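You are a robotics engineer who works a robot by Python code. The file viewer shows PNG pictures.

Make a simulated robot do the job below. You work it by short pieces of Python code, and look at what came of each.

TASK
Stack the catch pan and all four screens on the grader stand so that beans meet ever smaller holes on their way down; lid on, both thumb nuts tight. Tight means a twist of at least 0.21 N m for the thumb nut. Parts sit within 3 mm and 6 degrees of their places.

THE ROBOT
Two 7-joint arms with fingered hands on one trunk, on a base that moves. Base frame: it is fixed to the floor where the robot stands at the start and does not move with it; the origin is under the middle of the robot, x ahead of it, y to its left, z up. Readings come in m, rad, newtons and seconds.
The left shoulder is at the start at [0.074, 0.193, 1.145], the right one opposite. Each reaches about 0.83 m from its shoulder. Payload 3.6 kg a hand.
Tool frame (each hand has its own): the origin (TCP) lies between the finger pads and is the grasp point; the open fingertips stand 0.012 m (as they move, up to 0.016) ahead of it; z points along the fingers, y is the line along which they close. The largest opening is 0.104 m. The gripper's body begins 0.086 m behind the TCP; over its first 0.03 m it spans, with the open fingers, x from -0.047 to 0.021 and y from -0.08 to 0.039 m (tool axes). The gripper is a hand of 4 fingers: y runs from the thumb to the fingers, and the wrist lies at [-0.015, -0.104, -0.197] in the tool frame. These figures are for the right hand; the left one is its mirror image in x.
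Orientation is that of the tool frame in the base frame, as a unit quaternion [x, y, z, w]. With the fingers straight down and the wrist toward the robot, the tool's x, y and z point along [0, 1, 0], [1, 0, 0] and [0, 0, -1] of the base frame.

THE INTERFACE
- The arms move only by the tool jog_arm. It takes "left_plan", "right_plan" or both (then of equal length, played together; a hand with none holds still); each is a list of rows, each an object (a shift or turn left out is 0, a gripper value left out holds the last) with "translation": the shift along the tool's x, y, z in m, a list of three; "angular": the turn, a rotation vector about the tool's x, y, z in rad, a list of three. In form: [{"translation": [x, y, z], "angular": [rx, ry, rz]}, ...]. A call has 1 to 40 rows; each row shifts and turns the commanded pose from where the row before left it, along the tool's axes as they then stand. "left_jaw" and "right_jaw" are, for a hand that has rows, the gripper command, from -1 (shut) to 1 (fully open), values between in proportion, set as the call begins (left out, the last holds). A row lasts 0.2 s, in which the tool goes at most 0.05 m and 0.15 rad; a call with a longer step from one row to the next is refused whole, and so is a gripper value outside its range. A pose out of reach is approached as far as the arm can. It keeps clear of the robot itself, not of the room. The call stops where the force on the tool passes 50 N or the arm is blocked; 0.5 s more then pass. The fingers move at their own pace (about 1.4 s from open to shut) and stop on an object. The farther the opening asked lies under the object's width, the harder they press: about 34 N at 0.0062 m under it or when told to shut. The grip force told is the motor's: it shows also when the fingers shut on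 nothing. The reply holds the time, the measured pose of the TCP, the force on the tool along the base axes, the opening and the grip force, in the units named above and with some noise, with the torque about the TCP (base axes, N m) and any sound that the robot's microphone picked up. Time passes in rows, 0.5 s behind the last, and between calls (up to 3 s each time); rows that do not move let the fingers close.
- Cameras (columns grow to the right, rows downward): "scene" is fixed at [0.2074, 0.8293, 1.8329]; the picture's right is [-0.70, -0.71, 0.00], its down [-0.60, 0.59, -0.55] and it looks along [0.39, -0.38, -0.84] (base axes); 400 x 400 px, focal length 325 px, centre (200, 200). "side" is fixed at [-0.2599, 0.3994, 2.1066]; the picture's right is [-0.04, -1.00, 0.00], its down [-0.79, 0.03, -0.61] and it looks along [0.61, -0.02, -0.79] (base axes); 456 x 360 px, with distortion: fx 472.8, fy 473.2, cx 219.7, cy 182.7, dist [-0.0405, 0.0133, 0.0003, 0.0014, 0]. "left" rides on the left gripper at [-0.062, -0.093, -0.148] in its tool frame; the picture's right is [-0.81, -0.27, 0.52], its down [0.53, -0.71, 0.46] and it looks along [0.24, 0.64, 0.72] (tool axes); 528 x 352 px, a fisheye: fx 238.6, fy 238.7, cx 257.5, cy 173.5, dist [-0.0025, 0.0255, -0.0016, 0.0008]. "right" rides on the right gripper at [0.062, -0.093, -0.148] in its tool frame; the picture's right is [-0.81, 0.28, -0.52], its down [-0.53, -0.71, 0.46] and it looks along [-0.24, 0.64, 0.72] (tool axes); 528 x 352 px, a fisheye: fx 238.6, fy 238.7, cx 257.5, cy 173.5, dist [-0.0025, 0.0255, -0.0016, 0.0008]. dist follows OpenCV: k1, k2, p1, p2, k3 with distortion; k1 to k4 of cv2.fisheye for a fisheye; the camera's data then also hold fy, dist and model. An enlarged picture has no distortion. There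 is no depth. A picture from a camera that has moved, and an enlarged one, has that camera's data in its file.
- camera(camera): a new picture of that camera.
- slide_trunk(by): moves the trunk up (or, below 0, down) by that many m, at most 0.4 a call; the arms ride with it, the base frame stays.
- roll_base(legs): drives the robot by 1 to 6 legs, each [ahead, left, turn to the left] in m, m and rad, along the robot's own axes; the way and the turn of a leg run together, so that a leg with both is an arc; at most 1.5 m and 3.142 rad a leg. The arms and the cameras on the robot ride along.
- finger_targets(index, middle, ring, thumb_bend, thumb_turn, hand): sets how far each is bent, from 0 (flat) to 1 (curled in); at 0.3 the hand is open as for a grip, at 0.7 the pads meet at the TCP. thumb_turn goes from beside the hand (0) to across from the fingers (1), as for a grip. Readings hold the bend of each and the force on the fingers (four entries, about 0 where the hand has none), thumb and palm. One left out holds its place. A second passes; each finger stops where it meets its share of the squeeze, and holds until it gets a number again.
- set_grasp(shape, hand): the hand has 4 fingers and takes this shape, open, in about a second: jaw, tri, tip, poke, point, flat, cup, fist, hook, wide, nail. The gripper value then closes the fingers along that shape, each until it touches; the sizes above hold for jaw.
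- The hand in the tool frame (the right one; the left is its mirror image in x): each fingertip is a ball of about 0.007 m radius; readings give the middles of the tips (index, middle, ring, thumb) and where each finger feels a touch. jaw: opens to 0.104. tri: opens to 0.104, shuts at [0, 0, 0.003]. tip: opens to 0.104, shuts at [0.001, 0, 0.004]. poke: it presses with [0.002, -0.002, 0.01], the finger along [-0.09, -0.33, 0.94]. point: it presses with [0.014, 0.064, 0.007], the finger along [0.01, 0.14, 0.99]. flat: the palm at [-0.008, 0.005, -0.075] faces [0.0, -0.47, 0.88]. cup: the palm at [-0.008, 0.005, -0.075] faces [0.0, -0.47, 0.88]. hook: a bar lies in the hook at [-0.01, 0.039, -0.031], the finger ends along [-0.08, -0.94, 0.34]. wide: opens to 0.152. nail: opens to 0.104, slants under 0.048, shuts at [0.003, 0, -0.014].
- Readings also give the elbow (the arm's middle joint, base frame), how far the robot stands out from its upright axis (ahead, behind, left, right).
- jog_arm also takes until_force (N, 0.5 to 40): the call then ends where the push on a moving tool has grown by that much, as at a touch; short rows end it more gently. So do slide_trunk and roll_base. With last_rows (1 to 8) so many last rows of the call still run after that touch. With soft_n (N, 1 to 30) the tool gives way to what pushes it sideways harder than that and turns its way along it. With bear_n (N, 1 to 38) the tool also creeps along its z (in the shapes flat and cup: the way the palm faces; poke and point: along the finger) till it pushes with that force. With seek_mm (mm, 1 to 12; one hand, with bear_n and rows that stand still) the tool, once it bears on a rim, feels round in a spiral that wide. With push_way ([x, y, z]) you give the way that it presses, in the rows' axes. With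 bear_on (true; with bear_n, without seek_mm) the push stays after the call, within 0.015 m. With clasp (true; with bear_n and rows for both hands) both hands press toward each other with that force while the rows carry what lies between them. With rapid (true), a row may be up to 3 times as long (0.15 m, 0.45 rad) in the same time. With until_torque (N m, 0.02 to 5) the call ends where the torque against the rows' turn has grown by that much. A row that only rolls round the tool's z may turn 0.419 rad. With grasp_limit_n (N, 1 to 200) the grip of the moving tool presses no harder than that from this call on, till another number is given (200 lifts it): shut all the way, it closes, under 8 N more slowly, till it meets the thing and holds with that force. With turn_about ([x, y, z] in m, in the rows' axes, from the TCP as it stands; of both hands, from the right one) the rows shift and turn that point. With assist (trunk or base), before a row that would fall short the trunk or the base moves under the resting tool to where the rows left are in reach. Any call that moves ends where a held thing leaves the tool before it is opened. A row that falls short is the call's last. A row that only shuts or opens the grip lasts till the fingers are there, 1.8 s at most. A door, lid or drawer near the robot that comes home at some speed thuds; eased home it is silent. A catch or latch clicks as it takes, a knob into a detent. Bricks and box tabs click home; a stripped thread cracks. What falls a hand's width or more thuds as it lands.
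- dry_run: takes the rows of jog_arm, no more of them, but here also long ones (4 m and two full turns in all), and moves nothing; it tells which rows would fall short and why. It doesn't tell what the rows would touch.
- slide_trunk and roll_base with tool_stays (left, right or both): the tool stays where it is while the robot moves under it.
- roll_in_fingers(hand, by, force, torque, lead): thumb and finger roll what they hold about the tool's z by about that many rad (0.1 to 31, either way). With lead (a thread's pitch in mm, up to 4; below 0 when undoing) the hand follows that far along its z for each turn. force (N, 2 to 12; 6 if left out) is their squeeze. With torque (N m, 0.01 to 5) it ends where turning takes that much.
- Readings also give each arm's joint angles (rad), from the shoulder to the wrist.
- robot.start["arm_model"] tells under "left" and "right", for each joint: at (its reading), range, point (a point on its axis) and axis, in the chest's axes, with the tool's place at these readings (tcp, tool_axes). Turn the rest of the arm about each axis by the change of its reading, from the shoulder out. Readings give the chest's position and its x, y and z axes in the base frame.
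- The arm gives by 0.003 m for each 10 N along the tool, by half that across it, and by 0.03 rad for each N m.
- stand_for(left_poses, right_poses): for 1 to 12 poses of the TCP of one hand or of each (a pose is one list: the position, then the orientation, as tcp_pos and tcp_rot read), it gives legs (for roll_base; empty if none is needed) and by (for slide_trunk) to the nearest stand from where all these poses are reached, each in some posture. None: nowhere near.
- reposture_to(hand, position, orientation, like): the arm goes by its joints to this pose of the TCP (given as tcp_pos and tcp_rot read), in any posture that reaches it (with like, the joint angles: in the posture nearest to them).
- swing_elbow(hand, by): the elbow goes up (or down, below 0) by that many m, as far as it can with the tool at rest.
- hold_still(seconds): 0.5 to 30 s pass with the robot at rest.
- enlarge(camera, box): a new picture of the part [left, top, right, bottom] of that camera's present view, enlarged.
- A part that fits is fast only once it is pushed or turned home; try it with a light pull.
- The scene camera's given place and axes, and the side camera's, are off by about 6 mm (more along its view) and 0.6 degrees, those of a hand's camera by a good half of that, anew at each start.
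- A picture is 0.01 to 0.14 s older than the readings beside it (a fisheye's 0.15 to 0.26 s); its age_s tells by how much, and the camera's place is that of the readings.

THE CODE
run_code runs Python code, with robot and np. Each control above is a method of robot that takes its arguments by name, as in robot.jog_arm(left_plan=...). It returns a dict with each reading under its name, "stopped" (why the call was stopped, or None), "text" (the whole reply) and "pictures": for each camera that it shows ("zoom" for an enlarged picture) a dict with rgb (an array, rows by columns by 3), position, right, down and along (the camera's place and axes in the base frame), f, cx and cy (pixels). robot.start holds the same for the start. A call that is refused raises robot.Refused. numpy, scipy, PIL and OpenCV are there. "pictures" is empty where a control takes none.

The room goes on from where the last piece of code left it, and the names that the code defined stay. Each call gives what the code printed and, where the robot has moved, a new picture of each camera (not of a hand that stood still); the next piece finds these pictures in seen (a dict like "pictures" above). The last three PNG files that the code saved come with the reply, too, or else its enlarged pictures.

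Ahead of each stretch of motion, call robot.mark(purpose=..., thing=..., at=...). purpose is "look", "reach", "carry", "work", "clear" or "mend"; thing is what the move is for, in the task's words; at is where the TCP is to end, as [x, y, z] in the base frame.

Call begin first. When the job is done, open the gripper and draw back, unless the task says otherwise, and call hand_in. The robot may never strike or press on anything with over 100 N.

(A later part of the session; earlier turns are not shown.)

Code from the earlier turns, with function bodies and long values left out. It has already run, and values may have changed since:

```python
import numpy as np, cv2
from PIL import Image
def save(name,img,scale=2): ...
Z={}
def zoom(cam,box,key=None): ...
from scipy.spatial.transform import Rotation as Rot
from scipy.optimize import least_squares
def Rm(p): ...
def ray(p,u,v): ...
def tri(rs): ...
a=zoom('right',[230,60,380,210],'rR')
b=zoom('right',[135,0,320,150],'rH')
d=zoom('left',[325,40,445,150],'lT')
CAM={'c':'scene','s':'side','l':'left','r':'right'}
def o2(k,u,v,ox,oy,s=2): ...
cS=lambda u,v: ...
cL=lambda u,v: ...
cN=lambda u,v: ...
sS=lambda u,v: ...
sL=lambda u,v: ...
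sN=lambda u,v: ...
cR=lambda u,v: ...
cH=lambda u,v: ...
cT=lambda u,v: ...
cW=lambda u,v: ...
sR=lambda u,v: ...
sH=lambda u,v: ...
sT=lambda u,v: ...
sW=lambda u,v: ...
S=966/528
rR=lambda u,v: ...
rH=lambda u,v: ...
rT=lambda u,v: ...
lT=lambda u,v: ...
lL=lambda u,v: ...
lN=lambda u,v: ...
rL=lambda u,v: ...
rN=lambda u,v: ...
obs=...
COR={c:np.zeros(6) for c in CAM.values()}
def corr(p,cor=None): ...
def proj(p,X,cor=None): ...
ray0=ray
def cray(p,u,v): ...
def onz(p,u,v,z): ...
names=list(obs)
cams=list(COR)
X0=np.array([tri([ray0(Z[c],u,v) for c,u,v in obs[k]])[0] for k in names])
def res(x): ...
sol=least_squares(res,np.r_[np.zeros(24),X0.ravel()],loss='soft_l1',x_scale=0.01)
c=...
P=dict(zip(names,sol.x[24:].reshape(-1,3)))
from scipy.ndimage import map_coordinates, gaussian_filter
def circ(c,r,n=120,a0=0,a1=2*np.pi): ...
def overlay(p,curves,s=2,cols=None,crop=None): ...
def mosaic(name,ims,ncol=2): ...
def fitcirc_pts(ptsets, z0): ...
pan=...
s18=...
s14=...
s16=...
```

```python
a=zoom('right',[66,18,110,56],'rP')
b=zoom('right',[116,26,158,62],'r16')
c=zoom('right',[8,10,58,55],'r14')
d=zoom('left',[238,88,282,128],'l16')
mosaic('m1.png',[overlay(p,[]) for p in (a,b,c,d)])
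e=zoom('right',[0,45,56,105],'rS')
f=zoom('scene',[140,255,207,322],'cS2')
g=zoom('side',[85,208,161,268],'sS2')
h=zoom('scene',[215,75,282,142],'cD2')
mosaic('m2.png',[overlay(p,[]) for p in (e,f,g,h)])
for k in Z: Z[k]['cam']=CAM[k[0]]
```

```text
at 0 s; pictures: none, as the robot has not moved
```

View /workdir/runs/start0/m1.png

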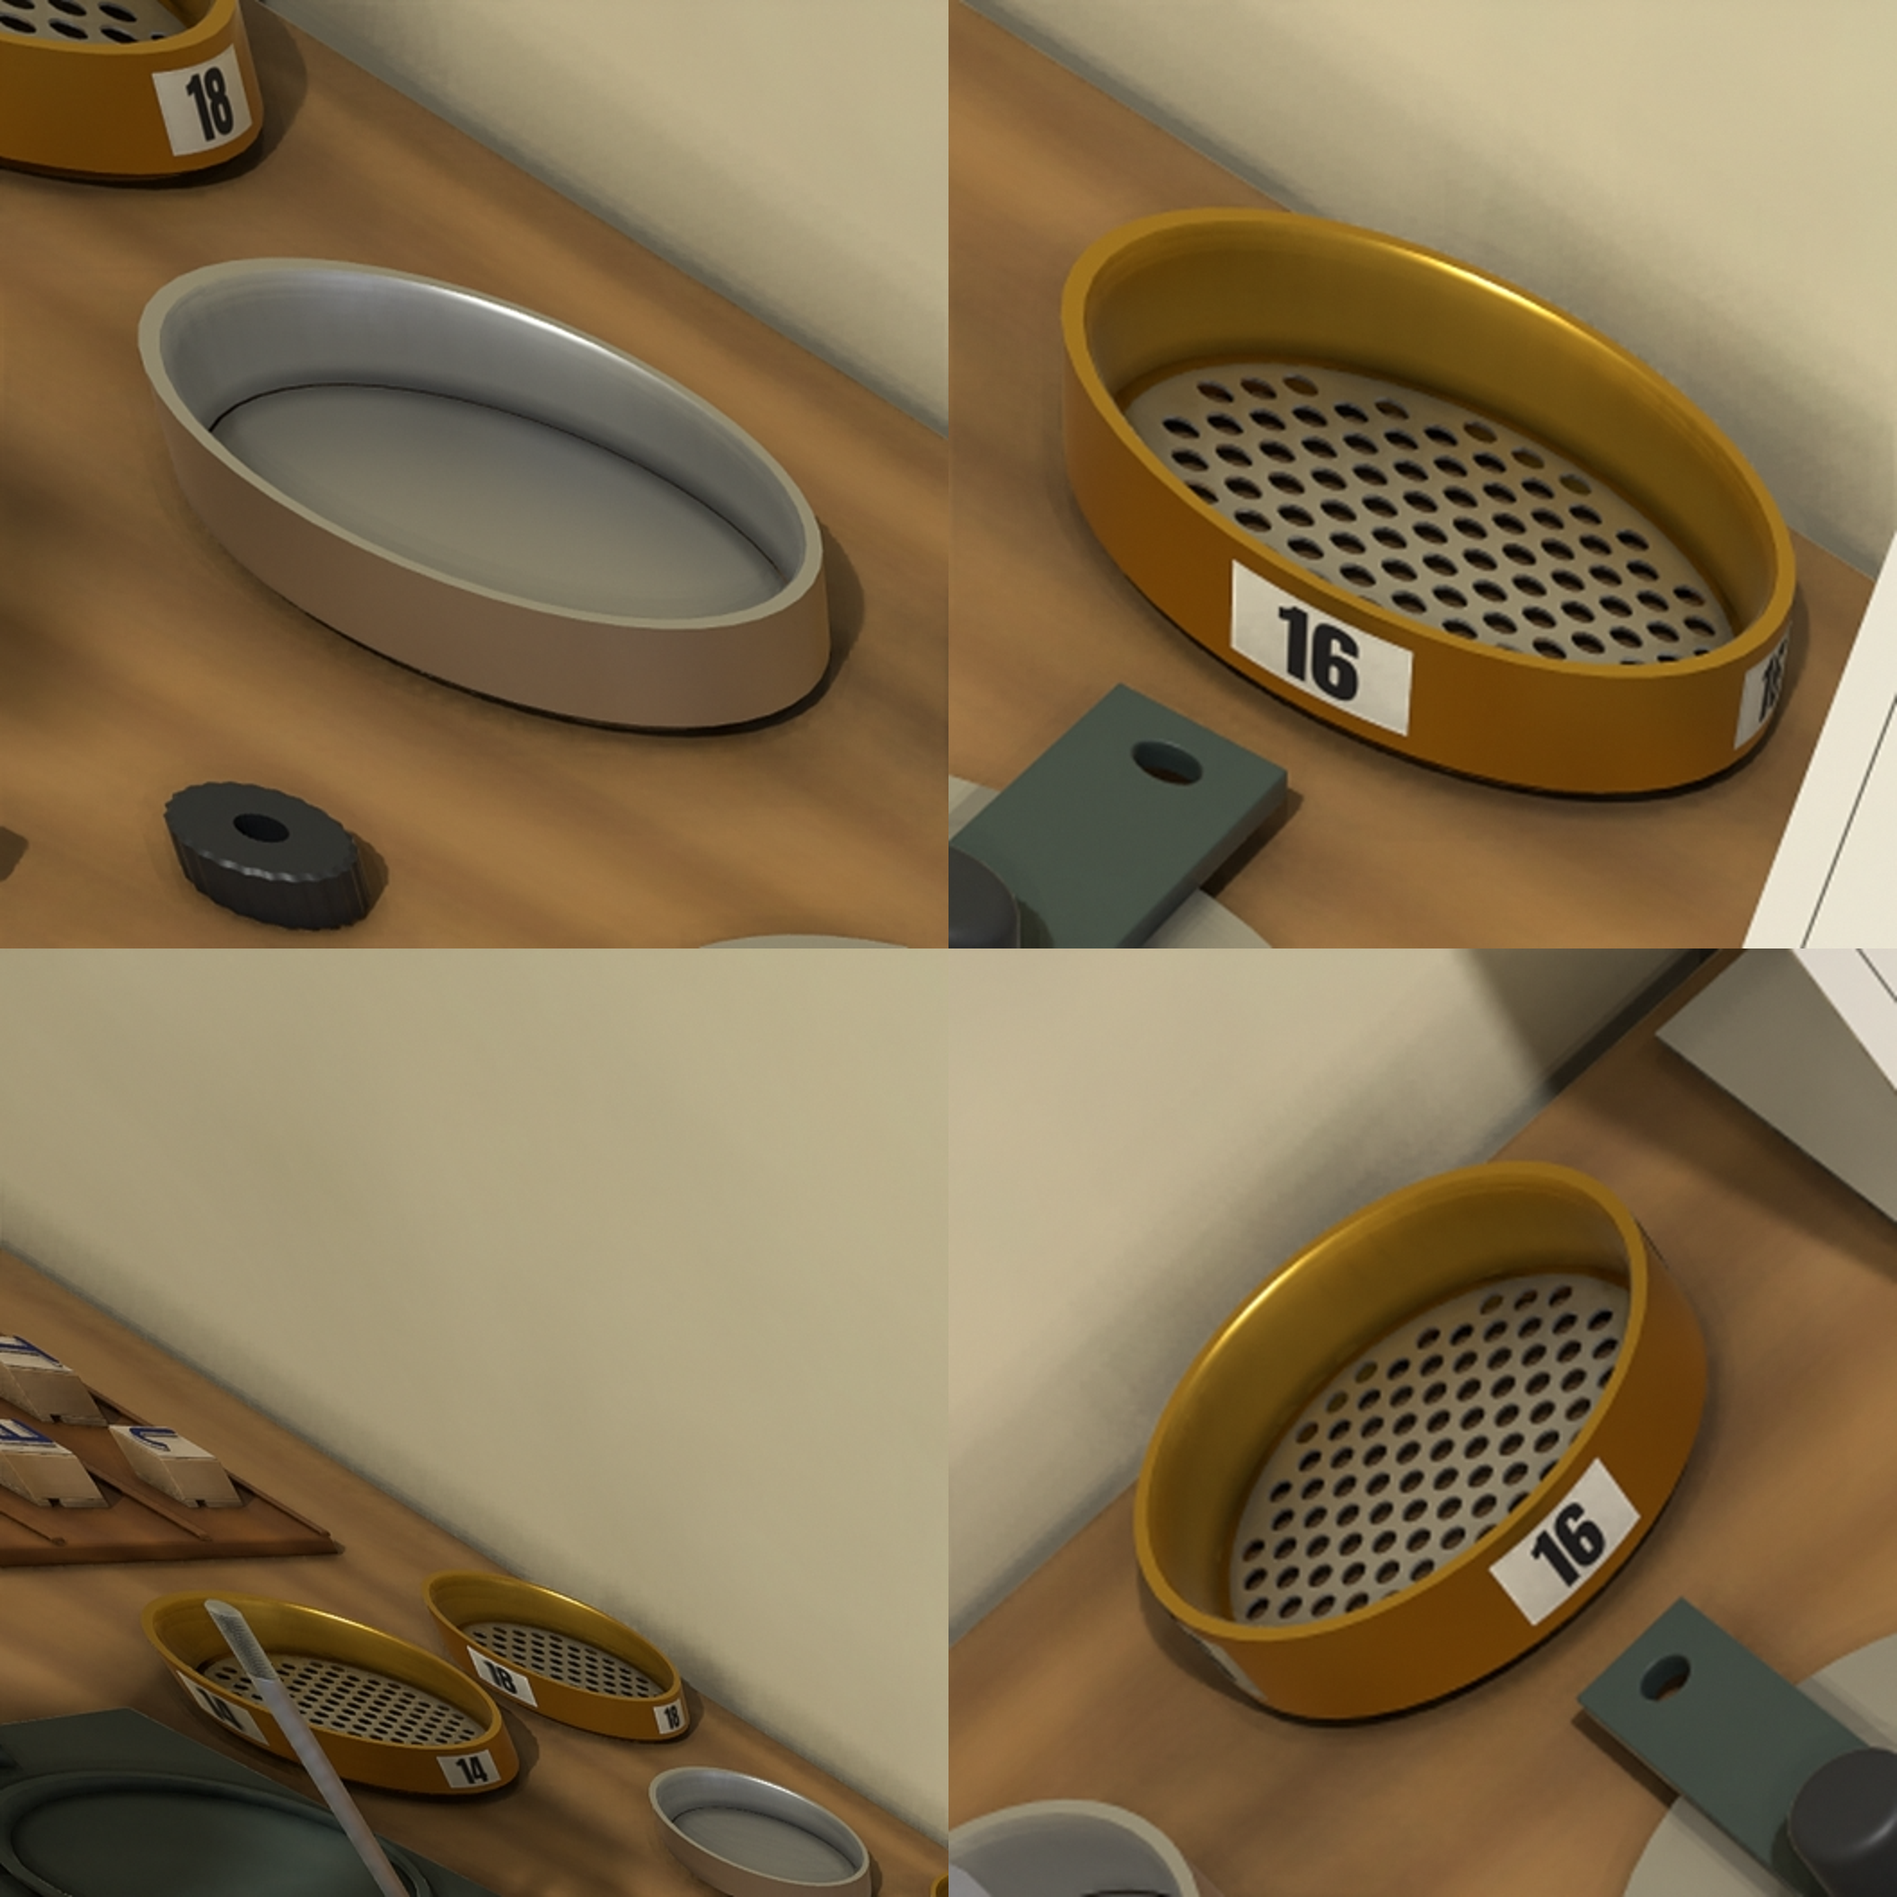

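View /workdir/runs/start0/m2.png

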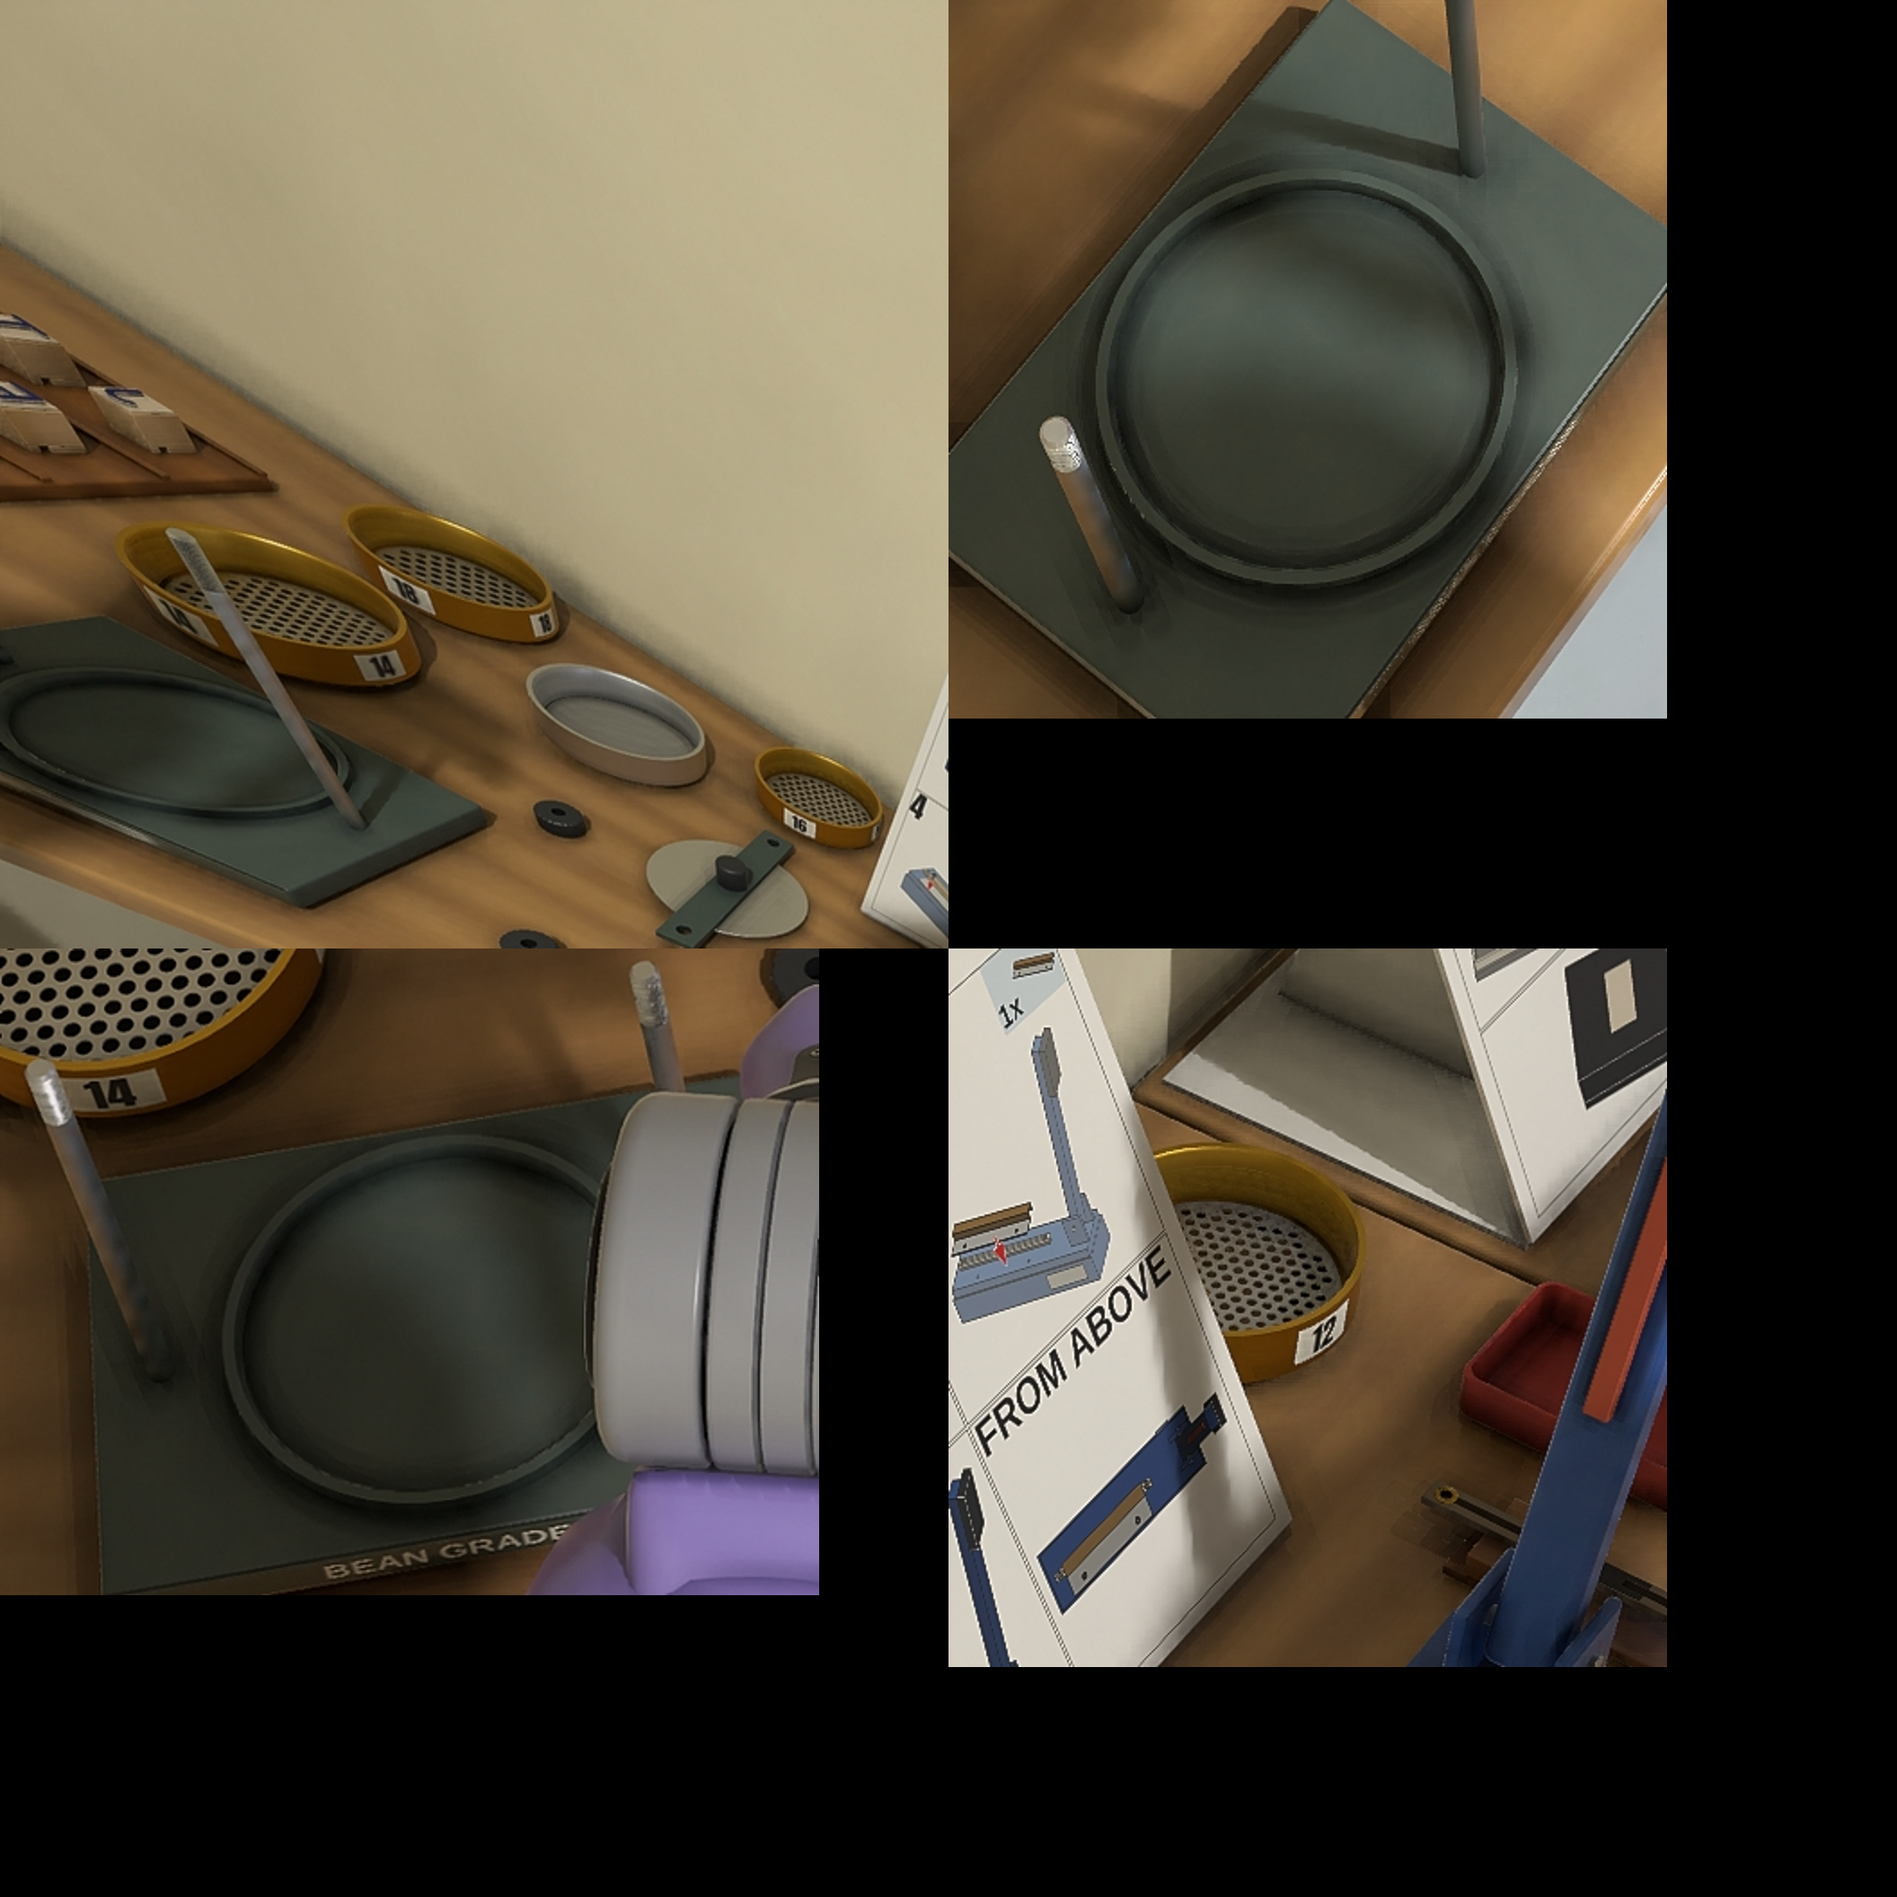

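```python
def edges(p,c,r,w=3,n=90,arc=None,sig=0.8):
    t=np.linspace(0,2*np.pi,n,endpoint=False) if arc is None else np.linspace(arc[0],arc[1],n)
    mk=lambda t,r: np.c_[c[0]+r*np.cos(t),c[1]+r*np.sin(t),np.full(len(t),c[2])]
    q=proj(p,mk(t,r)); tg=proj(p,mk(t+1e-3,r))-q; nr=np.c_[tg[:,1],-tg[:,0]]; nr/=np.linalg.norm(nr,axis=1)[:,None]
    if '_g' not in p: p['_g']=gaussian_filter(np.sqrt(p['rgb'].astype(float)),(sig,sig,0))
    s=np.arange(-w,w+.01,.25); H,W=p['rgb'].shape[:2]; out=[]
    for i in range(len(t)):
        pts=q[i]+s[:,None]*nr[i]
        if pts.min()<2 or pts[:,0].max()>W-2 or pts[:,1].max()>H-2: continue
        v=np.array([map_coordinates(p['_g'][...,k],[pts[:,1]-.5,pts[:,0]-.5],order=3 if False else 1) for k in range(3)])
        g=np.linalg.norm(v[:,4:]-v[:,:-4],axis=0); j=g.argmax()
        if j==0 or j==len(g)-1 or g[j]<0.25: continue
        out.append((t[i],*(pts[j+2]),*nr[i],g[j]))
    return np.array(out).reshape(-1,6)
def fitrim(pics,c,rs,ws=(4,2.5,2),fixz=False,fixr=False,arcs=None,verbose=True):
    x=np.r_[c,rs].astype(float); x00=x.copy()
    for w in ws:
        E=[(p,j,edges(p,x[:3],x[3+j],w,arc=(arcs[i] if arcs else None))) for i,p in enumerate(pics) for j in range(len(rs))]
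        def r(y):
            o=[]
            for p,j,e in E:
                if len(e)==0: continue
                X=np.c_[y[0]+y[3+j]*np.cos(e[:,0]),y[1]+y[3+j]*np.sin(e[:,0]),np.full(len(e),y[2])]
                o+=list(((proj(p,X)-e[:,1:3])*e[:,3:5]).sum(1))
            return np.array(o)
        free=[0,1]+([] if fixz else [2])+([] if fixr else list(range(3,3+len(rs))))
        def rr(z):
            y=x.copy(); y[free]=z; return r(y)
        s=least_squares(rr,x[free],loss='cauchy',f_scale=0.6,x_scale=0.01); x[free]=s.x
    if verbose: print(np.round(x,4),'n',len(s.fun),'inl',np.mean(abs(s.fun)<0.8).round(2))
    return x
RIM={}
for nm,ks,c in [('pan',['cP','sP','rP'],[.7589,.6237,.8302]),('16',['cC','sC','r16','l16'],[.8493,.4859,.8305]),('18',['cA','sA','r14'],[.7999,.8082,.8305]),('14',['cB','sB','r14'],[.6469,.7794,.8305])]:
    print(nm); RIM[nm]=fitrim([Z[k] for k in ks],c,[.062,.0585])
    for k in ks: fitrim([Z[k]],RIM[nm][:3],RIM[nm][3:],ws=(2,),fixz=True,fixr=True)
print(onz(Z['sD'],570-456,515-360,.8305),onz(Z['sD'],665-456,459-360,.8305))
c12=fitcirc_pts([(Z['sD'],[(570-456,530-360),(665-456,459-360),(620-456,592-360),(774-456,540-360),(600-456,478-360)]),(Z['cD'],[(600-400,541-400),(663-400,600-400),(590-400,643-400),(640-400,556-400),(640-400,632-400)])],.83);print(c12)
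RIM['12']=fitrim([Z['sD'],Z['cD'],Z['cD2']],[*c12[0][:2],.8305],[.062,.0585],fixz=True,fixr=True)
mid=(P['postRtop']+P['postLtop'])/2; print(mid)
ring=fitrim([Z['cS2'],Z['sS2'],Z['rS']],[mid[0],mid[1],.822],[.062,.0585])
mosaic('o1.png',[overlay(Z[k],[circ(c[:3],c[3]),circ(c[:3],c[4])],s=1) for k,c in [('rP',RIM['pan']),('r16',RIM['16']),('sD',RIM['12']),('cD2',RIM['12']),('cS2',ring),('sS2',ring)]],3)
```

```text
pan
[0.7583 0.6239 0.8313 0.0616 0.0581] n 509 inl 0.96
[0.7582 0.6238 0.8313 0.0616 0.0581] n 176 inl 0.94
[0.7582 0.624  0.8313 0.0616 0.0581] n 159 inl 0.99
[0.7584 0.6239 0.8313 0.0616 0.0581] n 172 inl 0.98
16
[0.85   0.4864 0.8306 0.0615 0.0581] n 582 inl 0.83
[0.8501 0.4861 0.8306 0.0615 0.0581] n 169 inl 0.91
[0.85   0.4867 0.8306 0.0615 0.0581] n 161 inl 0.93
[0.8498 0.4863 0.8306 0.0615 0.0581] n 169 inl 0.85
[0.8508 0.4867 0.8306 0.0615 0.0581] n 77 inl 0.81
18
[0.7993 0.8086 0.8311 0.0616 0.0581] n 472 inl 0.89
[0.7993 0.8085 0.8311 0.0616 0.0581] n 170 inl 0.9
[0.7993 0.8088 0.8311 0.0616 0.0581] n 163 inl 0.94
[0.7996 0.8086 0.8311 0.0616 0.0581] n 135 inl 0.8
14
[0.6469 0.7797 0.8315 0.0616 0.0581] n 467 inl 0.9
[0.6468 0.7797 0.8315 0.0616 0.0581] n 175 inl 0.96
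[0.647  0.7799 0.8315 0.0616 0.0581] n 151 inl 0.91
[0.6472 0.7798 0.8315 0.0616 0.0581] n 139 inl 0.81
[ 0.9459 -0.067   0.8305] [ 0.9921 -0.1362  0.8305]
(array([ 0.9266, -0.1258,  0.8352,  0.0608]), array([ 2.1,  0.8,  4.7,  1.4, -2.5, -0.2, -1.2, -3.7,  0.2, -1.5]))
[ 0.9279 -0.1264  0.8305  0.062   0.0585] n 187 inl 0.65
[0.5    0.6688 0.9796]
[0.5014 0.6687 0.8235 0.0617 0.0582] n 349 inl 0.77
at 0 s; pictures: o1.png
```

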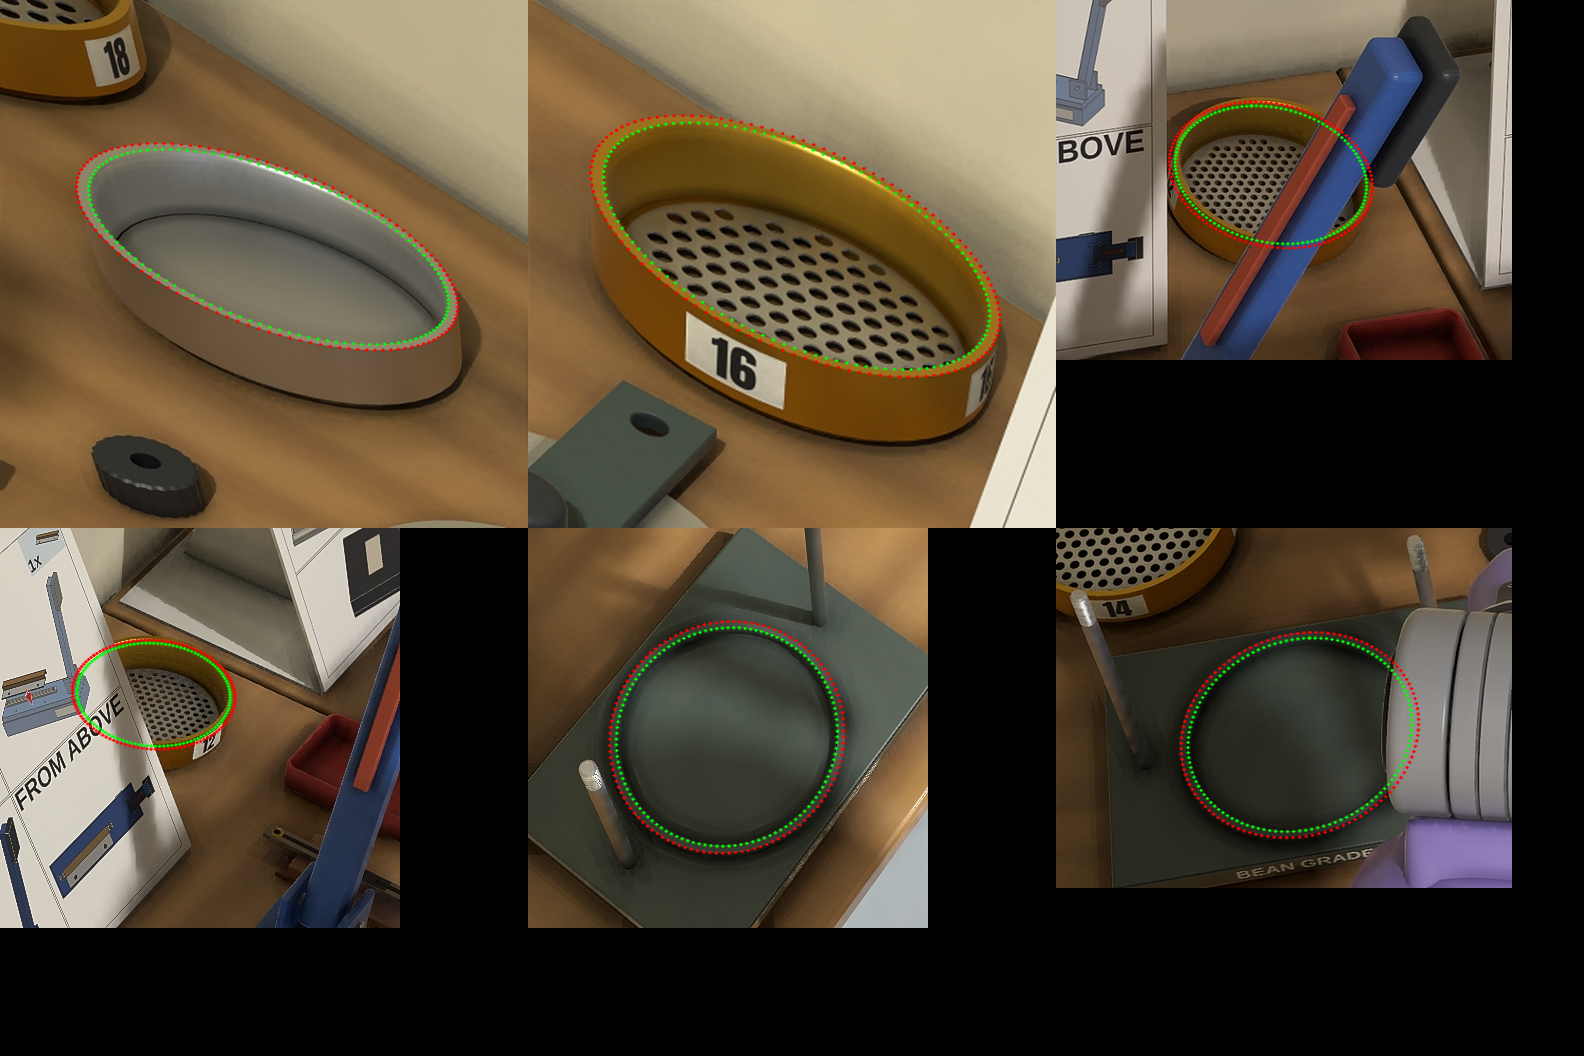

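```python
TH=np.radians(9.1); U=np.array([np.cos(TH),np.sin(TH),0]); V=np.array([-np.sin(TH),np.cos(TH),0]); ZZ=np.array([0,0,1.])
def uv(X): X=np.asarray(X,float); return np.array([X@U,X@V,X[2]])
def xy(u,v,z): return u*U+v*V+z*ZZ
def zoom(cam,box,key=None):
    r=robot.enlarge(camera=cam,box=[float(b) for b in box]); p=r['pictures']['zoom']; p['cam']=cam
    if key: Z[key]=p
    return p
S0=robot.start['pictures']
for k in S0: S0[k]['cam']=k
print('front',uv(onz(Z['sT'],0,(1425-720)/2,.8)),uv(onz(Z['sT'],456,(1300-720)/2,.8)))
print('back',uv(onz(Z['sA'],0,78,.8)),uv(onz(Z['sA'],456,28,.8)),uv(onz(Z['cA'],0,217,.8)),uv(onz(Z['cA'],222,0,.8)))
for nm,o in {'armtop':[cR(508,92),sR(395,328),rR(790,180)],'griptop':[cR(525,72),sR(442,322),rR(848,205)]}.items():
    X,e=tri([cray(Z[c],u,v) for c,u,v in o]); print(nm,uv(X),e)
for k in RIM: print(k,uv(RIM[k][:3]))
for k in ['postRtop','postLtop','holeF','holeN','nut1','nut2','s1TL','s1TR','s1BL','s2BL','s2TL']: print(k,uv(P[k]))
a=zoom('scene',[240,200,400,400],'cRob'); b=zoom('left',[420,210,528,340],'lRob'); c=zoom('right',[50,270,200,352],'rRob'); d=zoom('right',[180,200,420,352],'rLeg')
mosaic('o1.png',[overlay(p,[],s=1) for p in (a,b,c,d)])
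# foot and floor of the pan
pc=RIM['pan']
mosaic('o2.png',[overlay(Z['rP'],[circ([pc[0],pc[1],z],pc[3],60) for z in (.8005,.8055)]+[circ([pc[0],pc[1],.8055],pc[4],60)],s=2)],1)
```

```text
front [0.5132 0.2722 0.8   ] [ 0.4974 -0.0974  0.8   ]
back [1.016  0.7931 0.8   ] [1.0024 0.5159 0.8   ] [1.0041 0.7497 0.8   ] [1.0071 0.5781 0.8   ]
armtop [ 0.66   -0.1609  1.1767] [np.float64(0.8), np.float64(1.9), np.float64(1.6)]
griptop [ 0.6586 -0.1807  1.1802] [np.float64(1.8), np.float64(0.5), np.float64(1.6)]
pan [0.8474 0.4961 0.8313]
16 [0.9162 0.3458 0.8306]
18 [0.9172 0.672  0.8311]
14 [0.7621 0.6676 0.8315]
12 [ 0.8962 -0.2716  0.8305]
postRtop [0.5996 0.5013 0.9796]
postLtop [0.5995 0.6613 0.9796]
holeF [0.8121 0.3423 0.8133]
holeN [0.6522 0.3306 0.8134]
nut1 [0.7082 0.4579 0.8137]
nut2 [0.5731 0.3869 0.8139]
s1TL [0.949  0.2442 1.0636]
s1TR [ 0.9483 -0.1759  1.0635]
s1BL [0.7988 0.2445 0.8034]
s2BL [ 0.8063 -0.3846  0.8   ]
s2TL [ 0.9545 -0.3827  1.0618]
at 0 s; pictures: o1.png, o2.png
```

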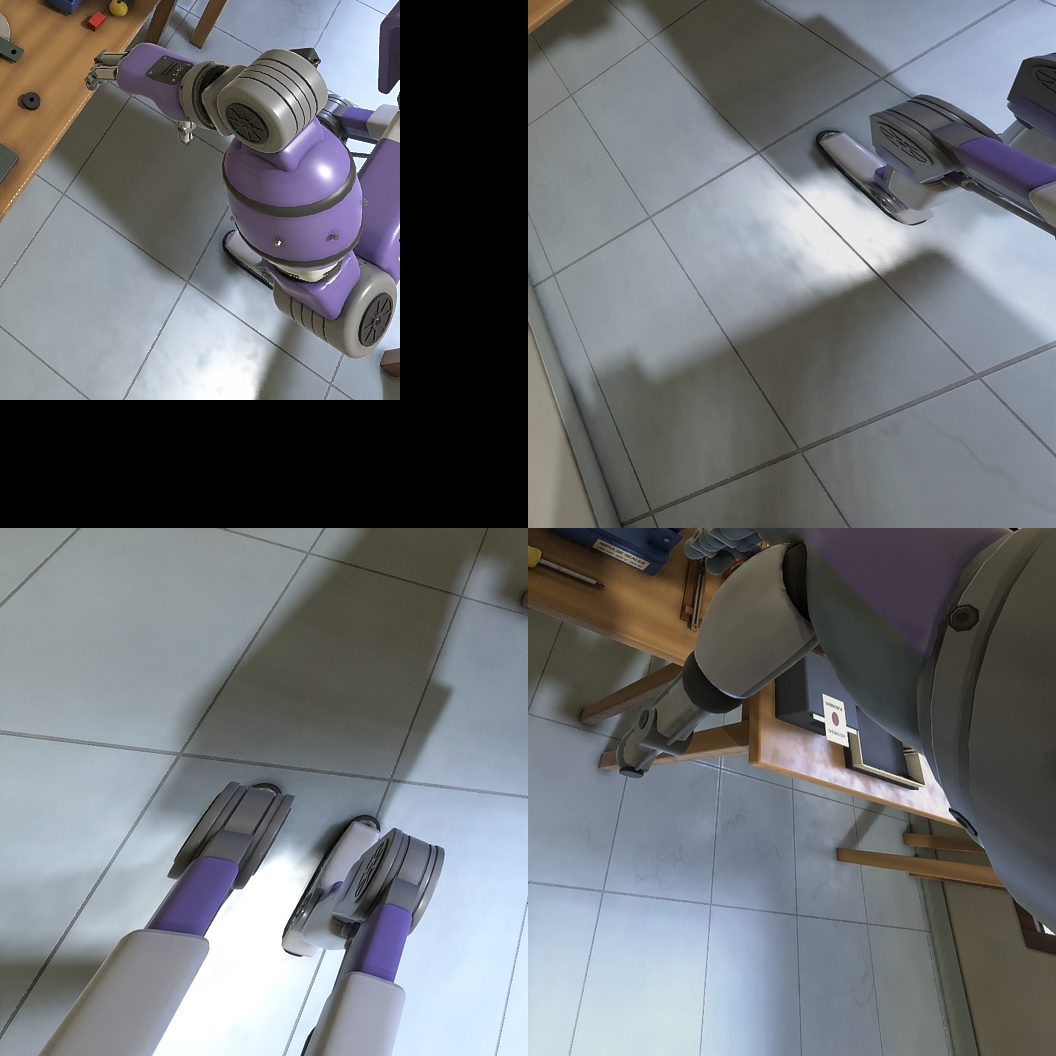

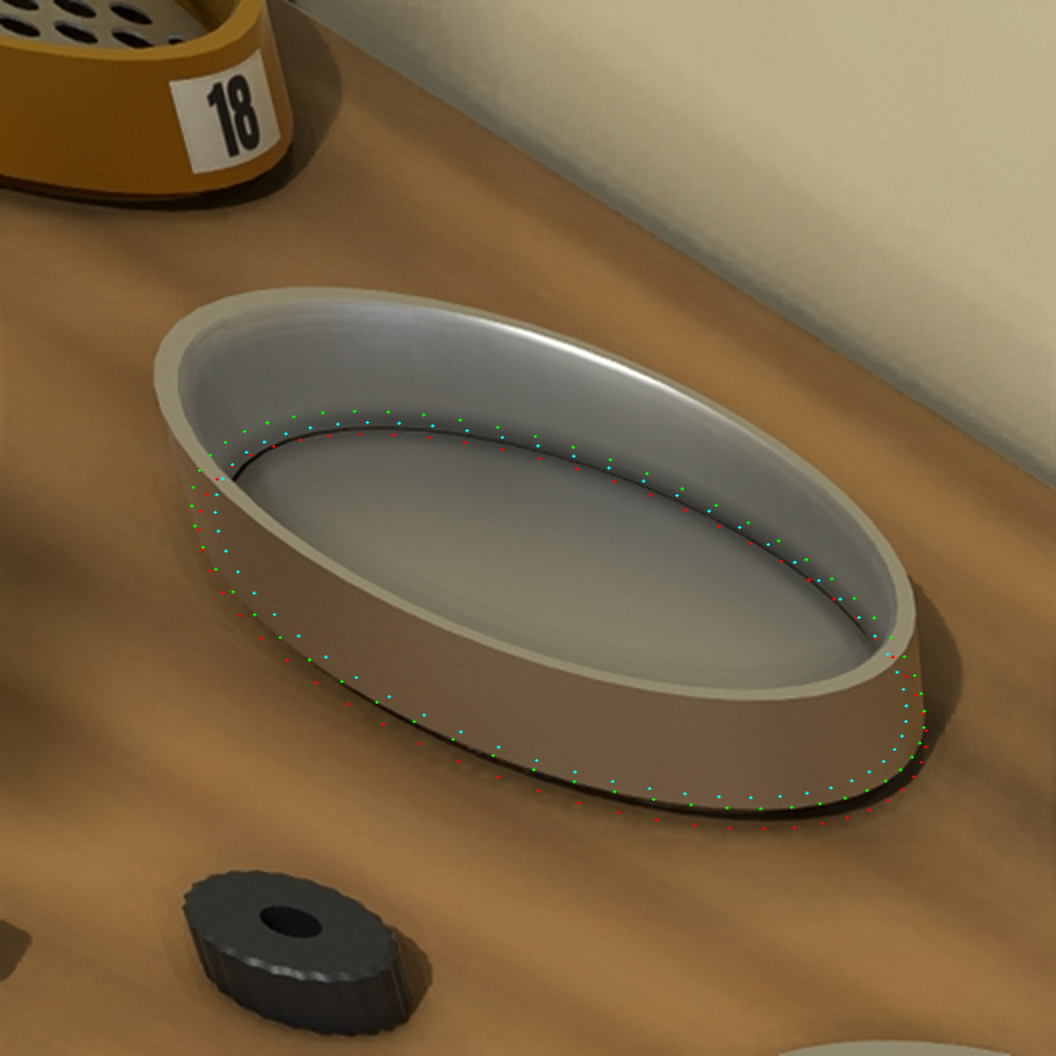

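```python
AM=robot.start['arm_model']
def fk(h,q,full=False):
    m=AM[h]; R=np.eye(3); t=np.zeros(3); pts=[]; axs=[]
    for i in range(7):
        p=np.array(m['point'][i]); a=np.array(m['axis'][i]); a/=np.linalg.norm(a)
        pts.append(R@p+t); axs.append(R@a)
        Ri=Rot.from_rotvec(a*(q[i]-m['at'][i])).as_matrix()
        t=R@(p-Ri@p)+t; R=R@Ri
    T=R@np.array(m['tcp'])+t; RT=R@np.array(m['tool_axes']).T
    return (T,RT,np.array(pts),np.array(axs)) if full else (T,RT)
st=robot.start
print(np.array(st['chest axes']).T@fk('left',st['left_joint angles'])[0]+st['chest position'])
def Rtool(yaw):  # yaw (deg) of tool y from the table's 'ahead', fingers down
    a=TH+np.radians(yaw); y=np.array([np.cos(a),np.sin(a),0]); z=-ZZ; return np.c_[np.cross(y,z),y,z]
def chest(u,v,hd=0,dz=0,pitch=0.5205,cx=0.0597):
    Rz=Rot.from_euler('z',TH+np.radians(hd)).as_matrix()
    return xy(u,v,0)+Rz@np.array([cx,0,1.1549+dz]), Rz@Rot.from_euler('y',pitch).as_matrix()
def ik(h,ch,p,R,q0,it=60):
    c,C=ch; pt=C.T@(p-c); Rt=C.T@R; q=np.array(q0,float); lim=np.array(AM[h]['range'])
    for _ in range(it):
        T,RT,pts,axs=fk(h,q,True); e=np.r_[pt-T,0.3*Rot.from_matrix(Rt@RT.T).as_rotvec()]
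        if np.linalg.norm(e)<2e-4: return q
        J=np.r_[np.cross(axs,T-pts).T,0.3*axs.T]
        dq=J.T@np.linalg.solve(J@J.T+1e-4*np.eye(6),e); dq*=min(1,0.4/abs(dq).max())
        q=np.clip(q+dq,lim[:,0],lim[:,1])
    return None
rng=np.random.default_rng(0)
def best(h,ch,p,R,n=14):
    lim=np.array(AM[h]['range']); out=[]
    sg=1 if h=='left' else -1
    for k in range(n):
        q0=np.array([1.0,0.9,0.9*sg,1.3,1.3*sg,-1.2*sg,0])+rng.normal(0,.5,7)
        q=ik(h,ch,p,R,np.clip(q0,lim[:,0],lim[:,1]),30)
        if q is not None: out.append((np.minimum(q-lim[:,0],lim[:,1]-q).min(),q))
    if not out: return None
    m,q=max(out,key=lambda a:a[0]); pts=fk(h,q,True)[2]
    return round(m,2),np.round(q,2),np.round(uv(ch[0]+ch[1]@pts[3]),2)
tasks=[('left','pan',.847,.496,.817,-20),('left','14',.762,.668,.817,-45),('left','18',.917,.672,.817,-60),('right','16',.916,.346,.817,-45),
('left','stand',.6,.581,.84,-25),('left','standHi',.6,.581,1.03,-25),('right','stand',.6,.581,.86,25),('right','standHi',.6,.581,1.03,25),
('right','lid',.732,.336,.828,-20),('right','lidHi',.6,.581,1.03,66),('right','nutR',.6,.501,1.0,30),('left','nutL',.6,.661,1.0,-30)]
for ub in (.22,.27):
    print('base u',ub); ch=chest(ub,.53)
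    for h,nm,u,v,z,yw in tasks: print(h,nm,best(h,ch,xy(u,v,z),Rtool(yw)))
    print('12',best('right',chest(ub,-.08),xy(.896,-.267,.817),Rtool(0)))
print('table2',uv(onz(Z['rLeg'],750-528,762-528,.8)),uv(onz(Z['rLeg'],960-528,826-528,.8)))
pose=lambda u,v,z,yw:[*xy(u,v,z),*Rot.from_matrix(Rtool(yw)).as_quat()]
r=robot.stand_for(left_poses=[pose(*t[2:]) for t in tasks if t[0]=='left'],right_poses=[pose(*t[2:]) for t in tasks if t[0]=='right']); print(r['text'])
r=robot.stand_for(right_poses=[pose(.896,-.267,.817,0),pose(.896,-.267,.93,0)]); print(r['text'])
```

```text
[0.3209 0.4857 1.1153]
base u 0.22
left pan (np.float64(0.54), array([ 1.4 ,  0.14, -0.9 ,  1.34,  0.45, -1.26,  0.5 ]), array([0.55, 0.74, 0.96]))
left 14 (np.float64(0.73), array([ 1.09,  0.64, -0.57,  1.78,  0.96, -1.26, -0.17]), array([0.46, 0.9 , 0.94]))
left 18 (np.float64(0.44), array([ 1.65,  0.15, -0.32,  0.47,  0.93, -1.27, -1.13]), array([0.59, 0.76, 1.04]))
right 16 (np.float64(0.71), array([ 1.98,  0.33, -1.86,  1.  ,  0.98, -1.24,  1.68]), array([0.6 , 0.26, 1.1 ]))
left stand (np.float64(0.04), array([ 0.51,  0.  , -0.37,  2.47,  0.04, -1.81, -0.04]), array([0.32, 0.71, 0.83]))
left standHi (np.float64(0.01), array([-1.  ,  2.37,  1.89,  2.5 ,  1.26, -1.57,  1.27]), array([0.54, 0.92, 1.17]))
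right stand (np.float64(0.21), array([ 1.85,  0.4 , -1.7 ,  2.31, -2.53,  1.52, -1.63]), array([0.59, 0.24, 1.07]))
right standHi (np.float64(0.2), array([ 2.17,  0.37, -1.32,  2.31, -1.97,  1.68, -1.69]), array([0.6 , 0.25, 1.18]))
right lid (np.float64(0.37), array([ 1.18,  0.79, -0.87,  2.09,  0.39, -1.64,  1.25]), array([0.46, 0.13, 0.97]))
right lidHi (np.float64(0.29), array([ 1.71,  0.35, -0.86,  2.22, -1.89,  1.67, -2.68]), array([0.58, 0.25, 1.05]))
right nutR (np.float64(0.02), array([ 1.69,  0.58, -0.94,  2.5 , -2.1 ,  1.83, -2.07]), array([0.56, 0.19, 1.05]))
left nutL None
12 (np.float64(1.03), array([ 1.72,  0.64, -1.38,  1.31,  0.83, -0.98,  0.82]), array([ 0.55, -0.43,  1.05]))
base u 0.27
left pan (np.float64(0.67), array([ 1.41,  0.27, -1.06,  1.59,  0.48, -1.32,  0.71]), array([0.59, 0.78, 0.96]))
left 14 (np.float64(0.52), array([ 0.91,  0.64, -0.43,  1.99,  0.89, -1.35, -0.13]), array([0.47, 0.9 , 0.92]))
left 18 (np.float64(0.78), array([ 1.48,  0.44, -0.72,  1.05,  1.26, -1.23, -0.78]), array([0.6 , 0.84, 1.  ]))
right 16 (np.float64(0.63), array([ 2.  ,  0.48, -1.86,  1.34, -2.24,  1.36, -1.29]), array([0.64, 0.22, 1.11]))
left stand None
left standHi None
right stand (np.float64(0.08), array([ 1.74,  0.34, -1.68,  2.43, -2.61,  1.71, -1.57]), array([0.63, 0.26, 1.04]))
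right standHi (np.float64(0.07), array([ 2.09,  0.26, -1.21,  2.44, -1.96,  1.88, -1.55]), array([0.66, 0.28, 1.15]))
right lid (np.float64(0.24), array([ 1.85,  0.99, -1.75,  2.27, -2.57,  1.47, -1.36]), array([0.54, 0.09, 1.09]))
right lidHi (np.float64(0.0), array([ 1.51,  0.12, -0.69,  2.38,  1.13, -2.01,  0.52]), array([0.62, 0.32, 0.99]))
right nutR None
left nutL None
12 (np.float64(0.64), array([ 1.17,  0.46, -0.51,  1.58,  0.4 , -1.36,  0.47]), array([ 0.54, -0.4 ,  0.93]))
table2 [ 0.3815 -0.3492  0.8   ] [ 0.3792 -0.9009  0.8   ]
legs: None
by: None
legs: [[0.3, 0.0, 0.0]]
by: 0.0
at 0 s; pictures: scene, side
```

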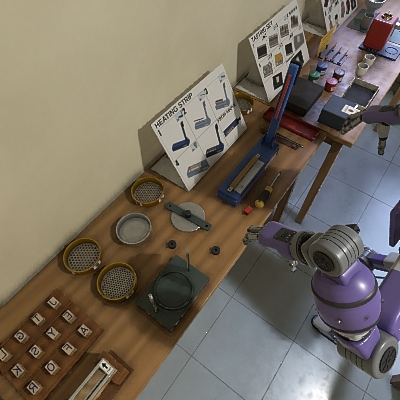

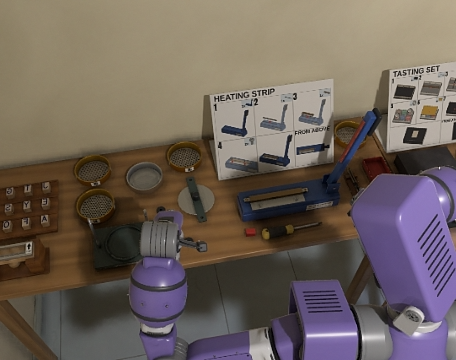

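```python
import time
LAST=dict(robot.start)
def cur(h,r=None):
    r=r or LAST; return np.array(r[h+'_tcp_pos'],float),Rot.from_quat(r[h+'_tcp_rot']).as_matrix()
def rows_from(p,R,poses):
    rows=[]
    for p2,R2 in poses:
        rows.append({'translation':[float(x) for x in R.T@(p2-p)],'angular':[float(x) for x in Rot.from_matrix(R.T@R2).as_rotvec()]}); p,R=p2,R2
    return rows
def basepose(r=None):
    x,y,h=(r or LAST)['robot x, y, heading']; return np.array([x,y,0]),Rot.from_euler('z',h).as_matrix()
def virt(stance,u,v,z,yw):
    b,B=basepose(); Bv=Rot.from_euler('z',TH+np.radians(stance[2])).as_matrix(); bv=xy(stance[0],stance[1],0)
    return b+B@Bv.T@(xy(u,v,z)-bv), B@Bv.T@Rtool(yw)
def dry(h,seq):
    rows=rows_from(*cur(h),[virt(*s) for s in seq]); t=time.time()
    r=robot.dry_run(**{h+'_plan':rows}); return r
B=(.21,.55,0)
seqL=[(B,.65,.7,1.1,-10),(B,.847,.496,.95,-10),(B,.847,.496,.817,-10),(B,.847,.496,.9,-10),(B,.7,.581,.9,0),(B,.6,.581,.88,0),(B,.6,.581,.835,0),(B,.6,.581,.9,0),(B,.75,.6,1.0,-30),(B,.762,.668,.95,-45),(B,.762,.668,.817,-45),(B,.762,.668,1.0,-45),(B,.6,.581,1.02,0),(B,.6,.581,.887,0),(B,.6,.581,1.02,0),(B,.917,.672,.95,-60),(B,.917,.672,.817,-60),(B,.917,.672,.95,-60),(B,.6,.581,1.02,0),(B,.6,.581,.94,0)]
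t=time.time(); r=dry('left',seqL); print(time.time()-t,r['text']); print([k for k in r])
```

```text
1.0626380443572998 left hand would fall short: row 2, 3, 4, 5, 6, 7, 8, 9, 13, 14, 15, 16, 17, 18, 19, 20 (row 2: joint 2 at its end (1 is at the shoulder); short by 0.141 m and 0.0 rad; the last pose is in reach with the trunk moved by 0.05 m; with assist the robot looks for a place from which the rows are in reach)
left fingertips at the last pose, as now bent (base frame): [[0.447, 0.025, 0.937], [0.448, 0.042, 0.936], [0.449, 0.059, 0.94], [0.33, 0.031, 0.938]]
['stopped', 'text', 'left hand would fall short', 'left fingertips at the last pose, as now bent (base frame)', 'pictures']
at 0 s; pictures: scene, side
```

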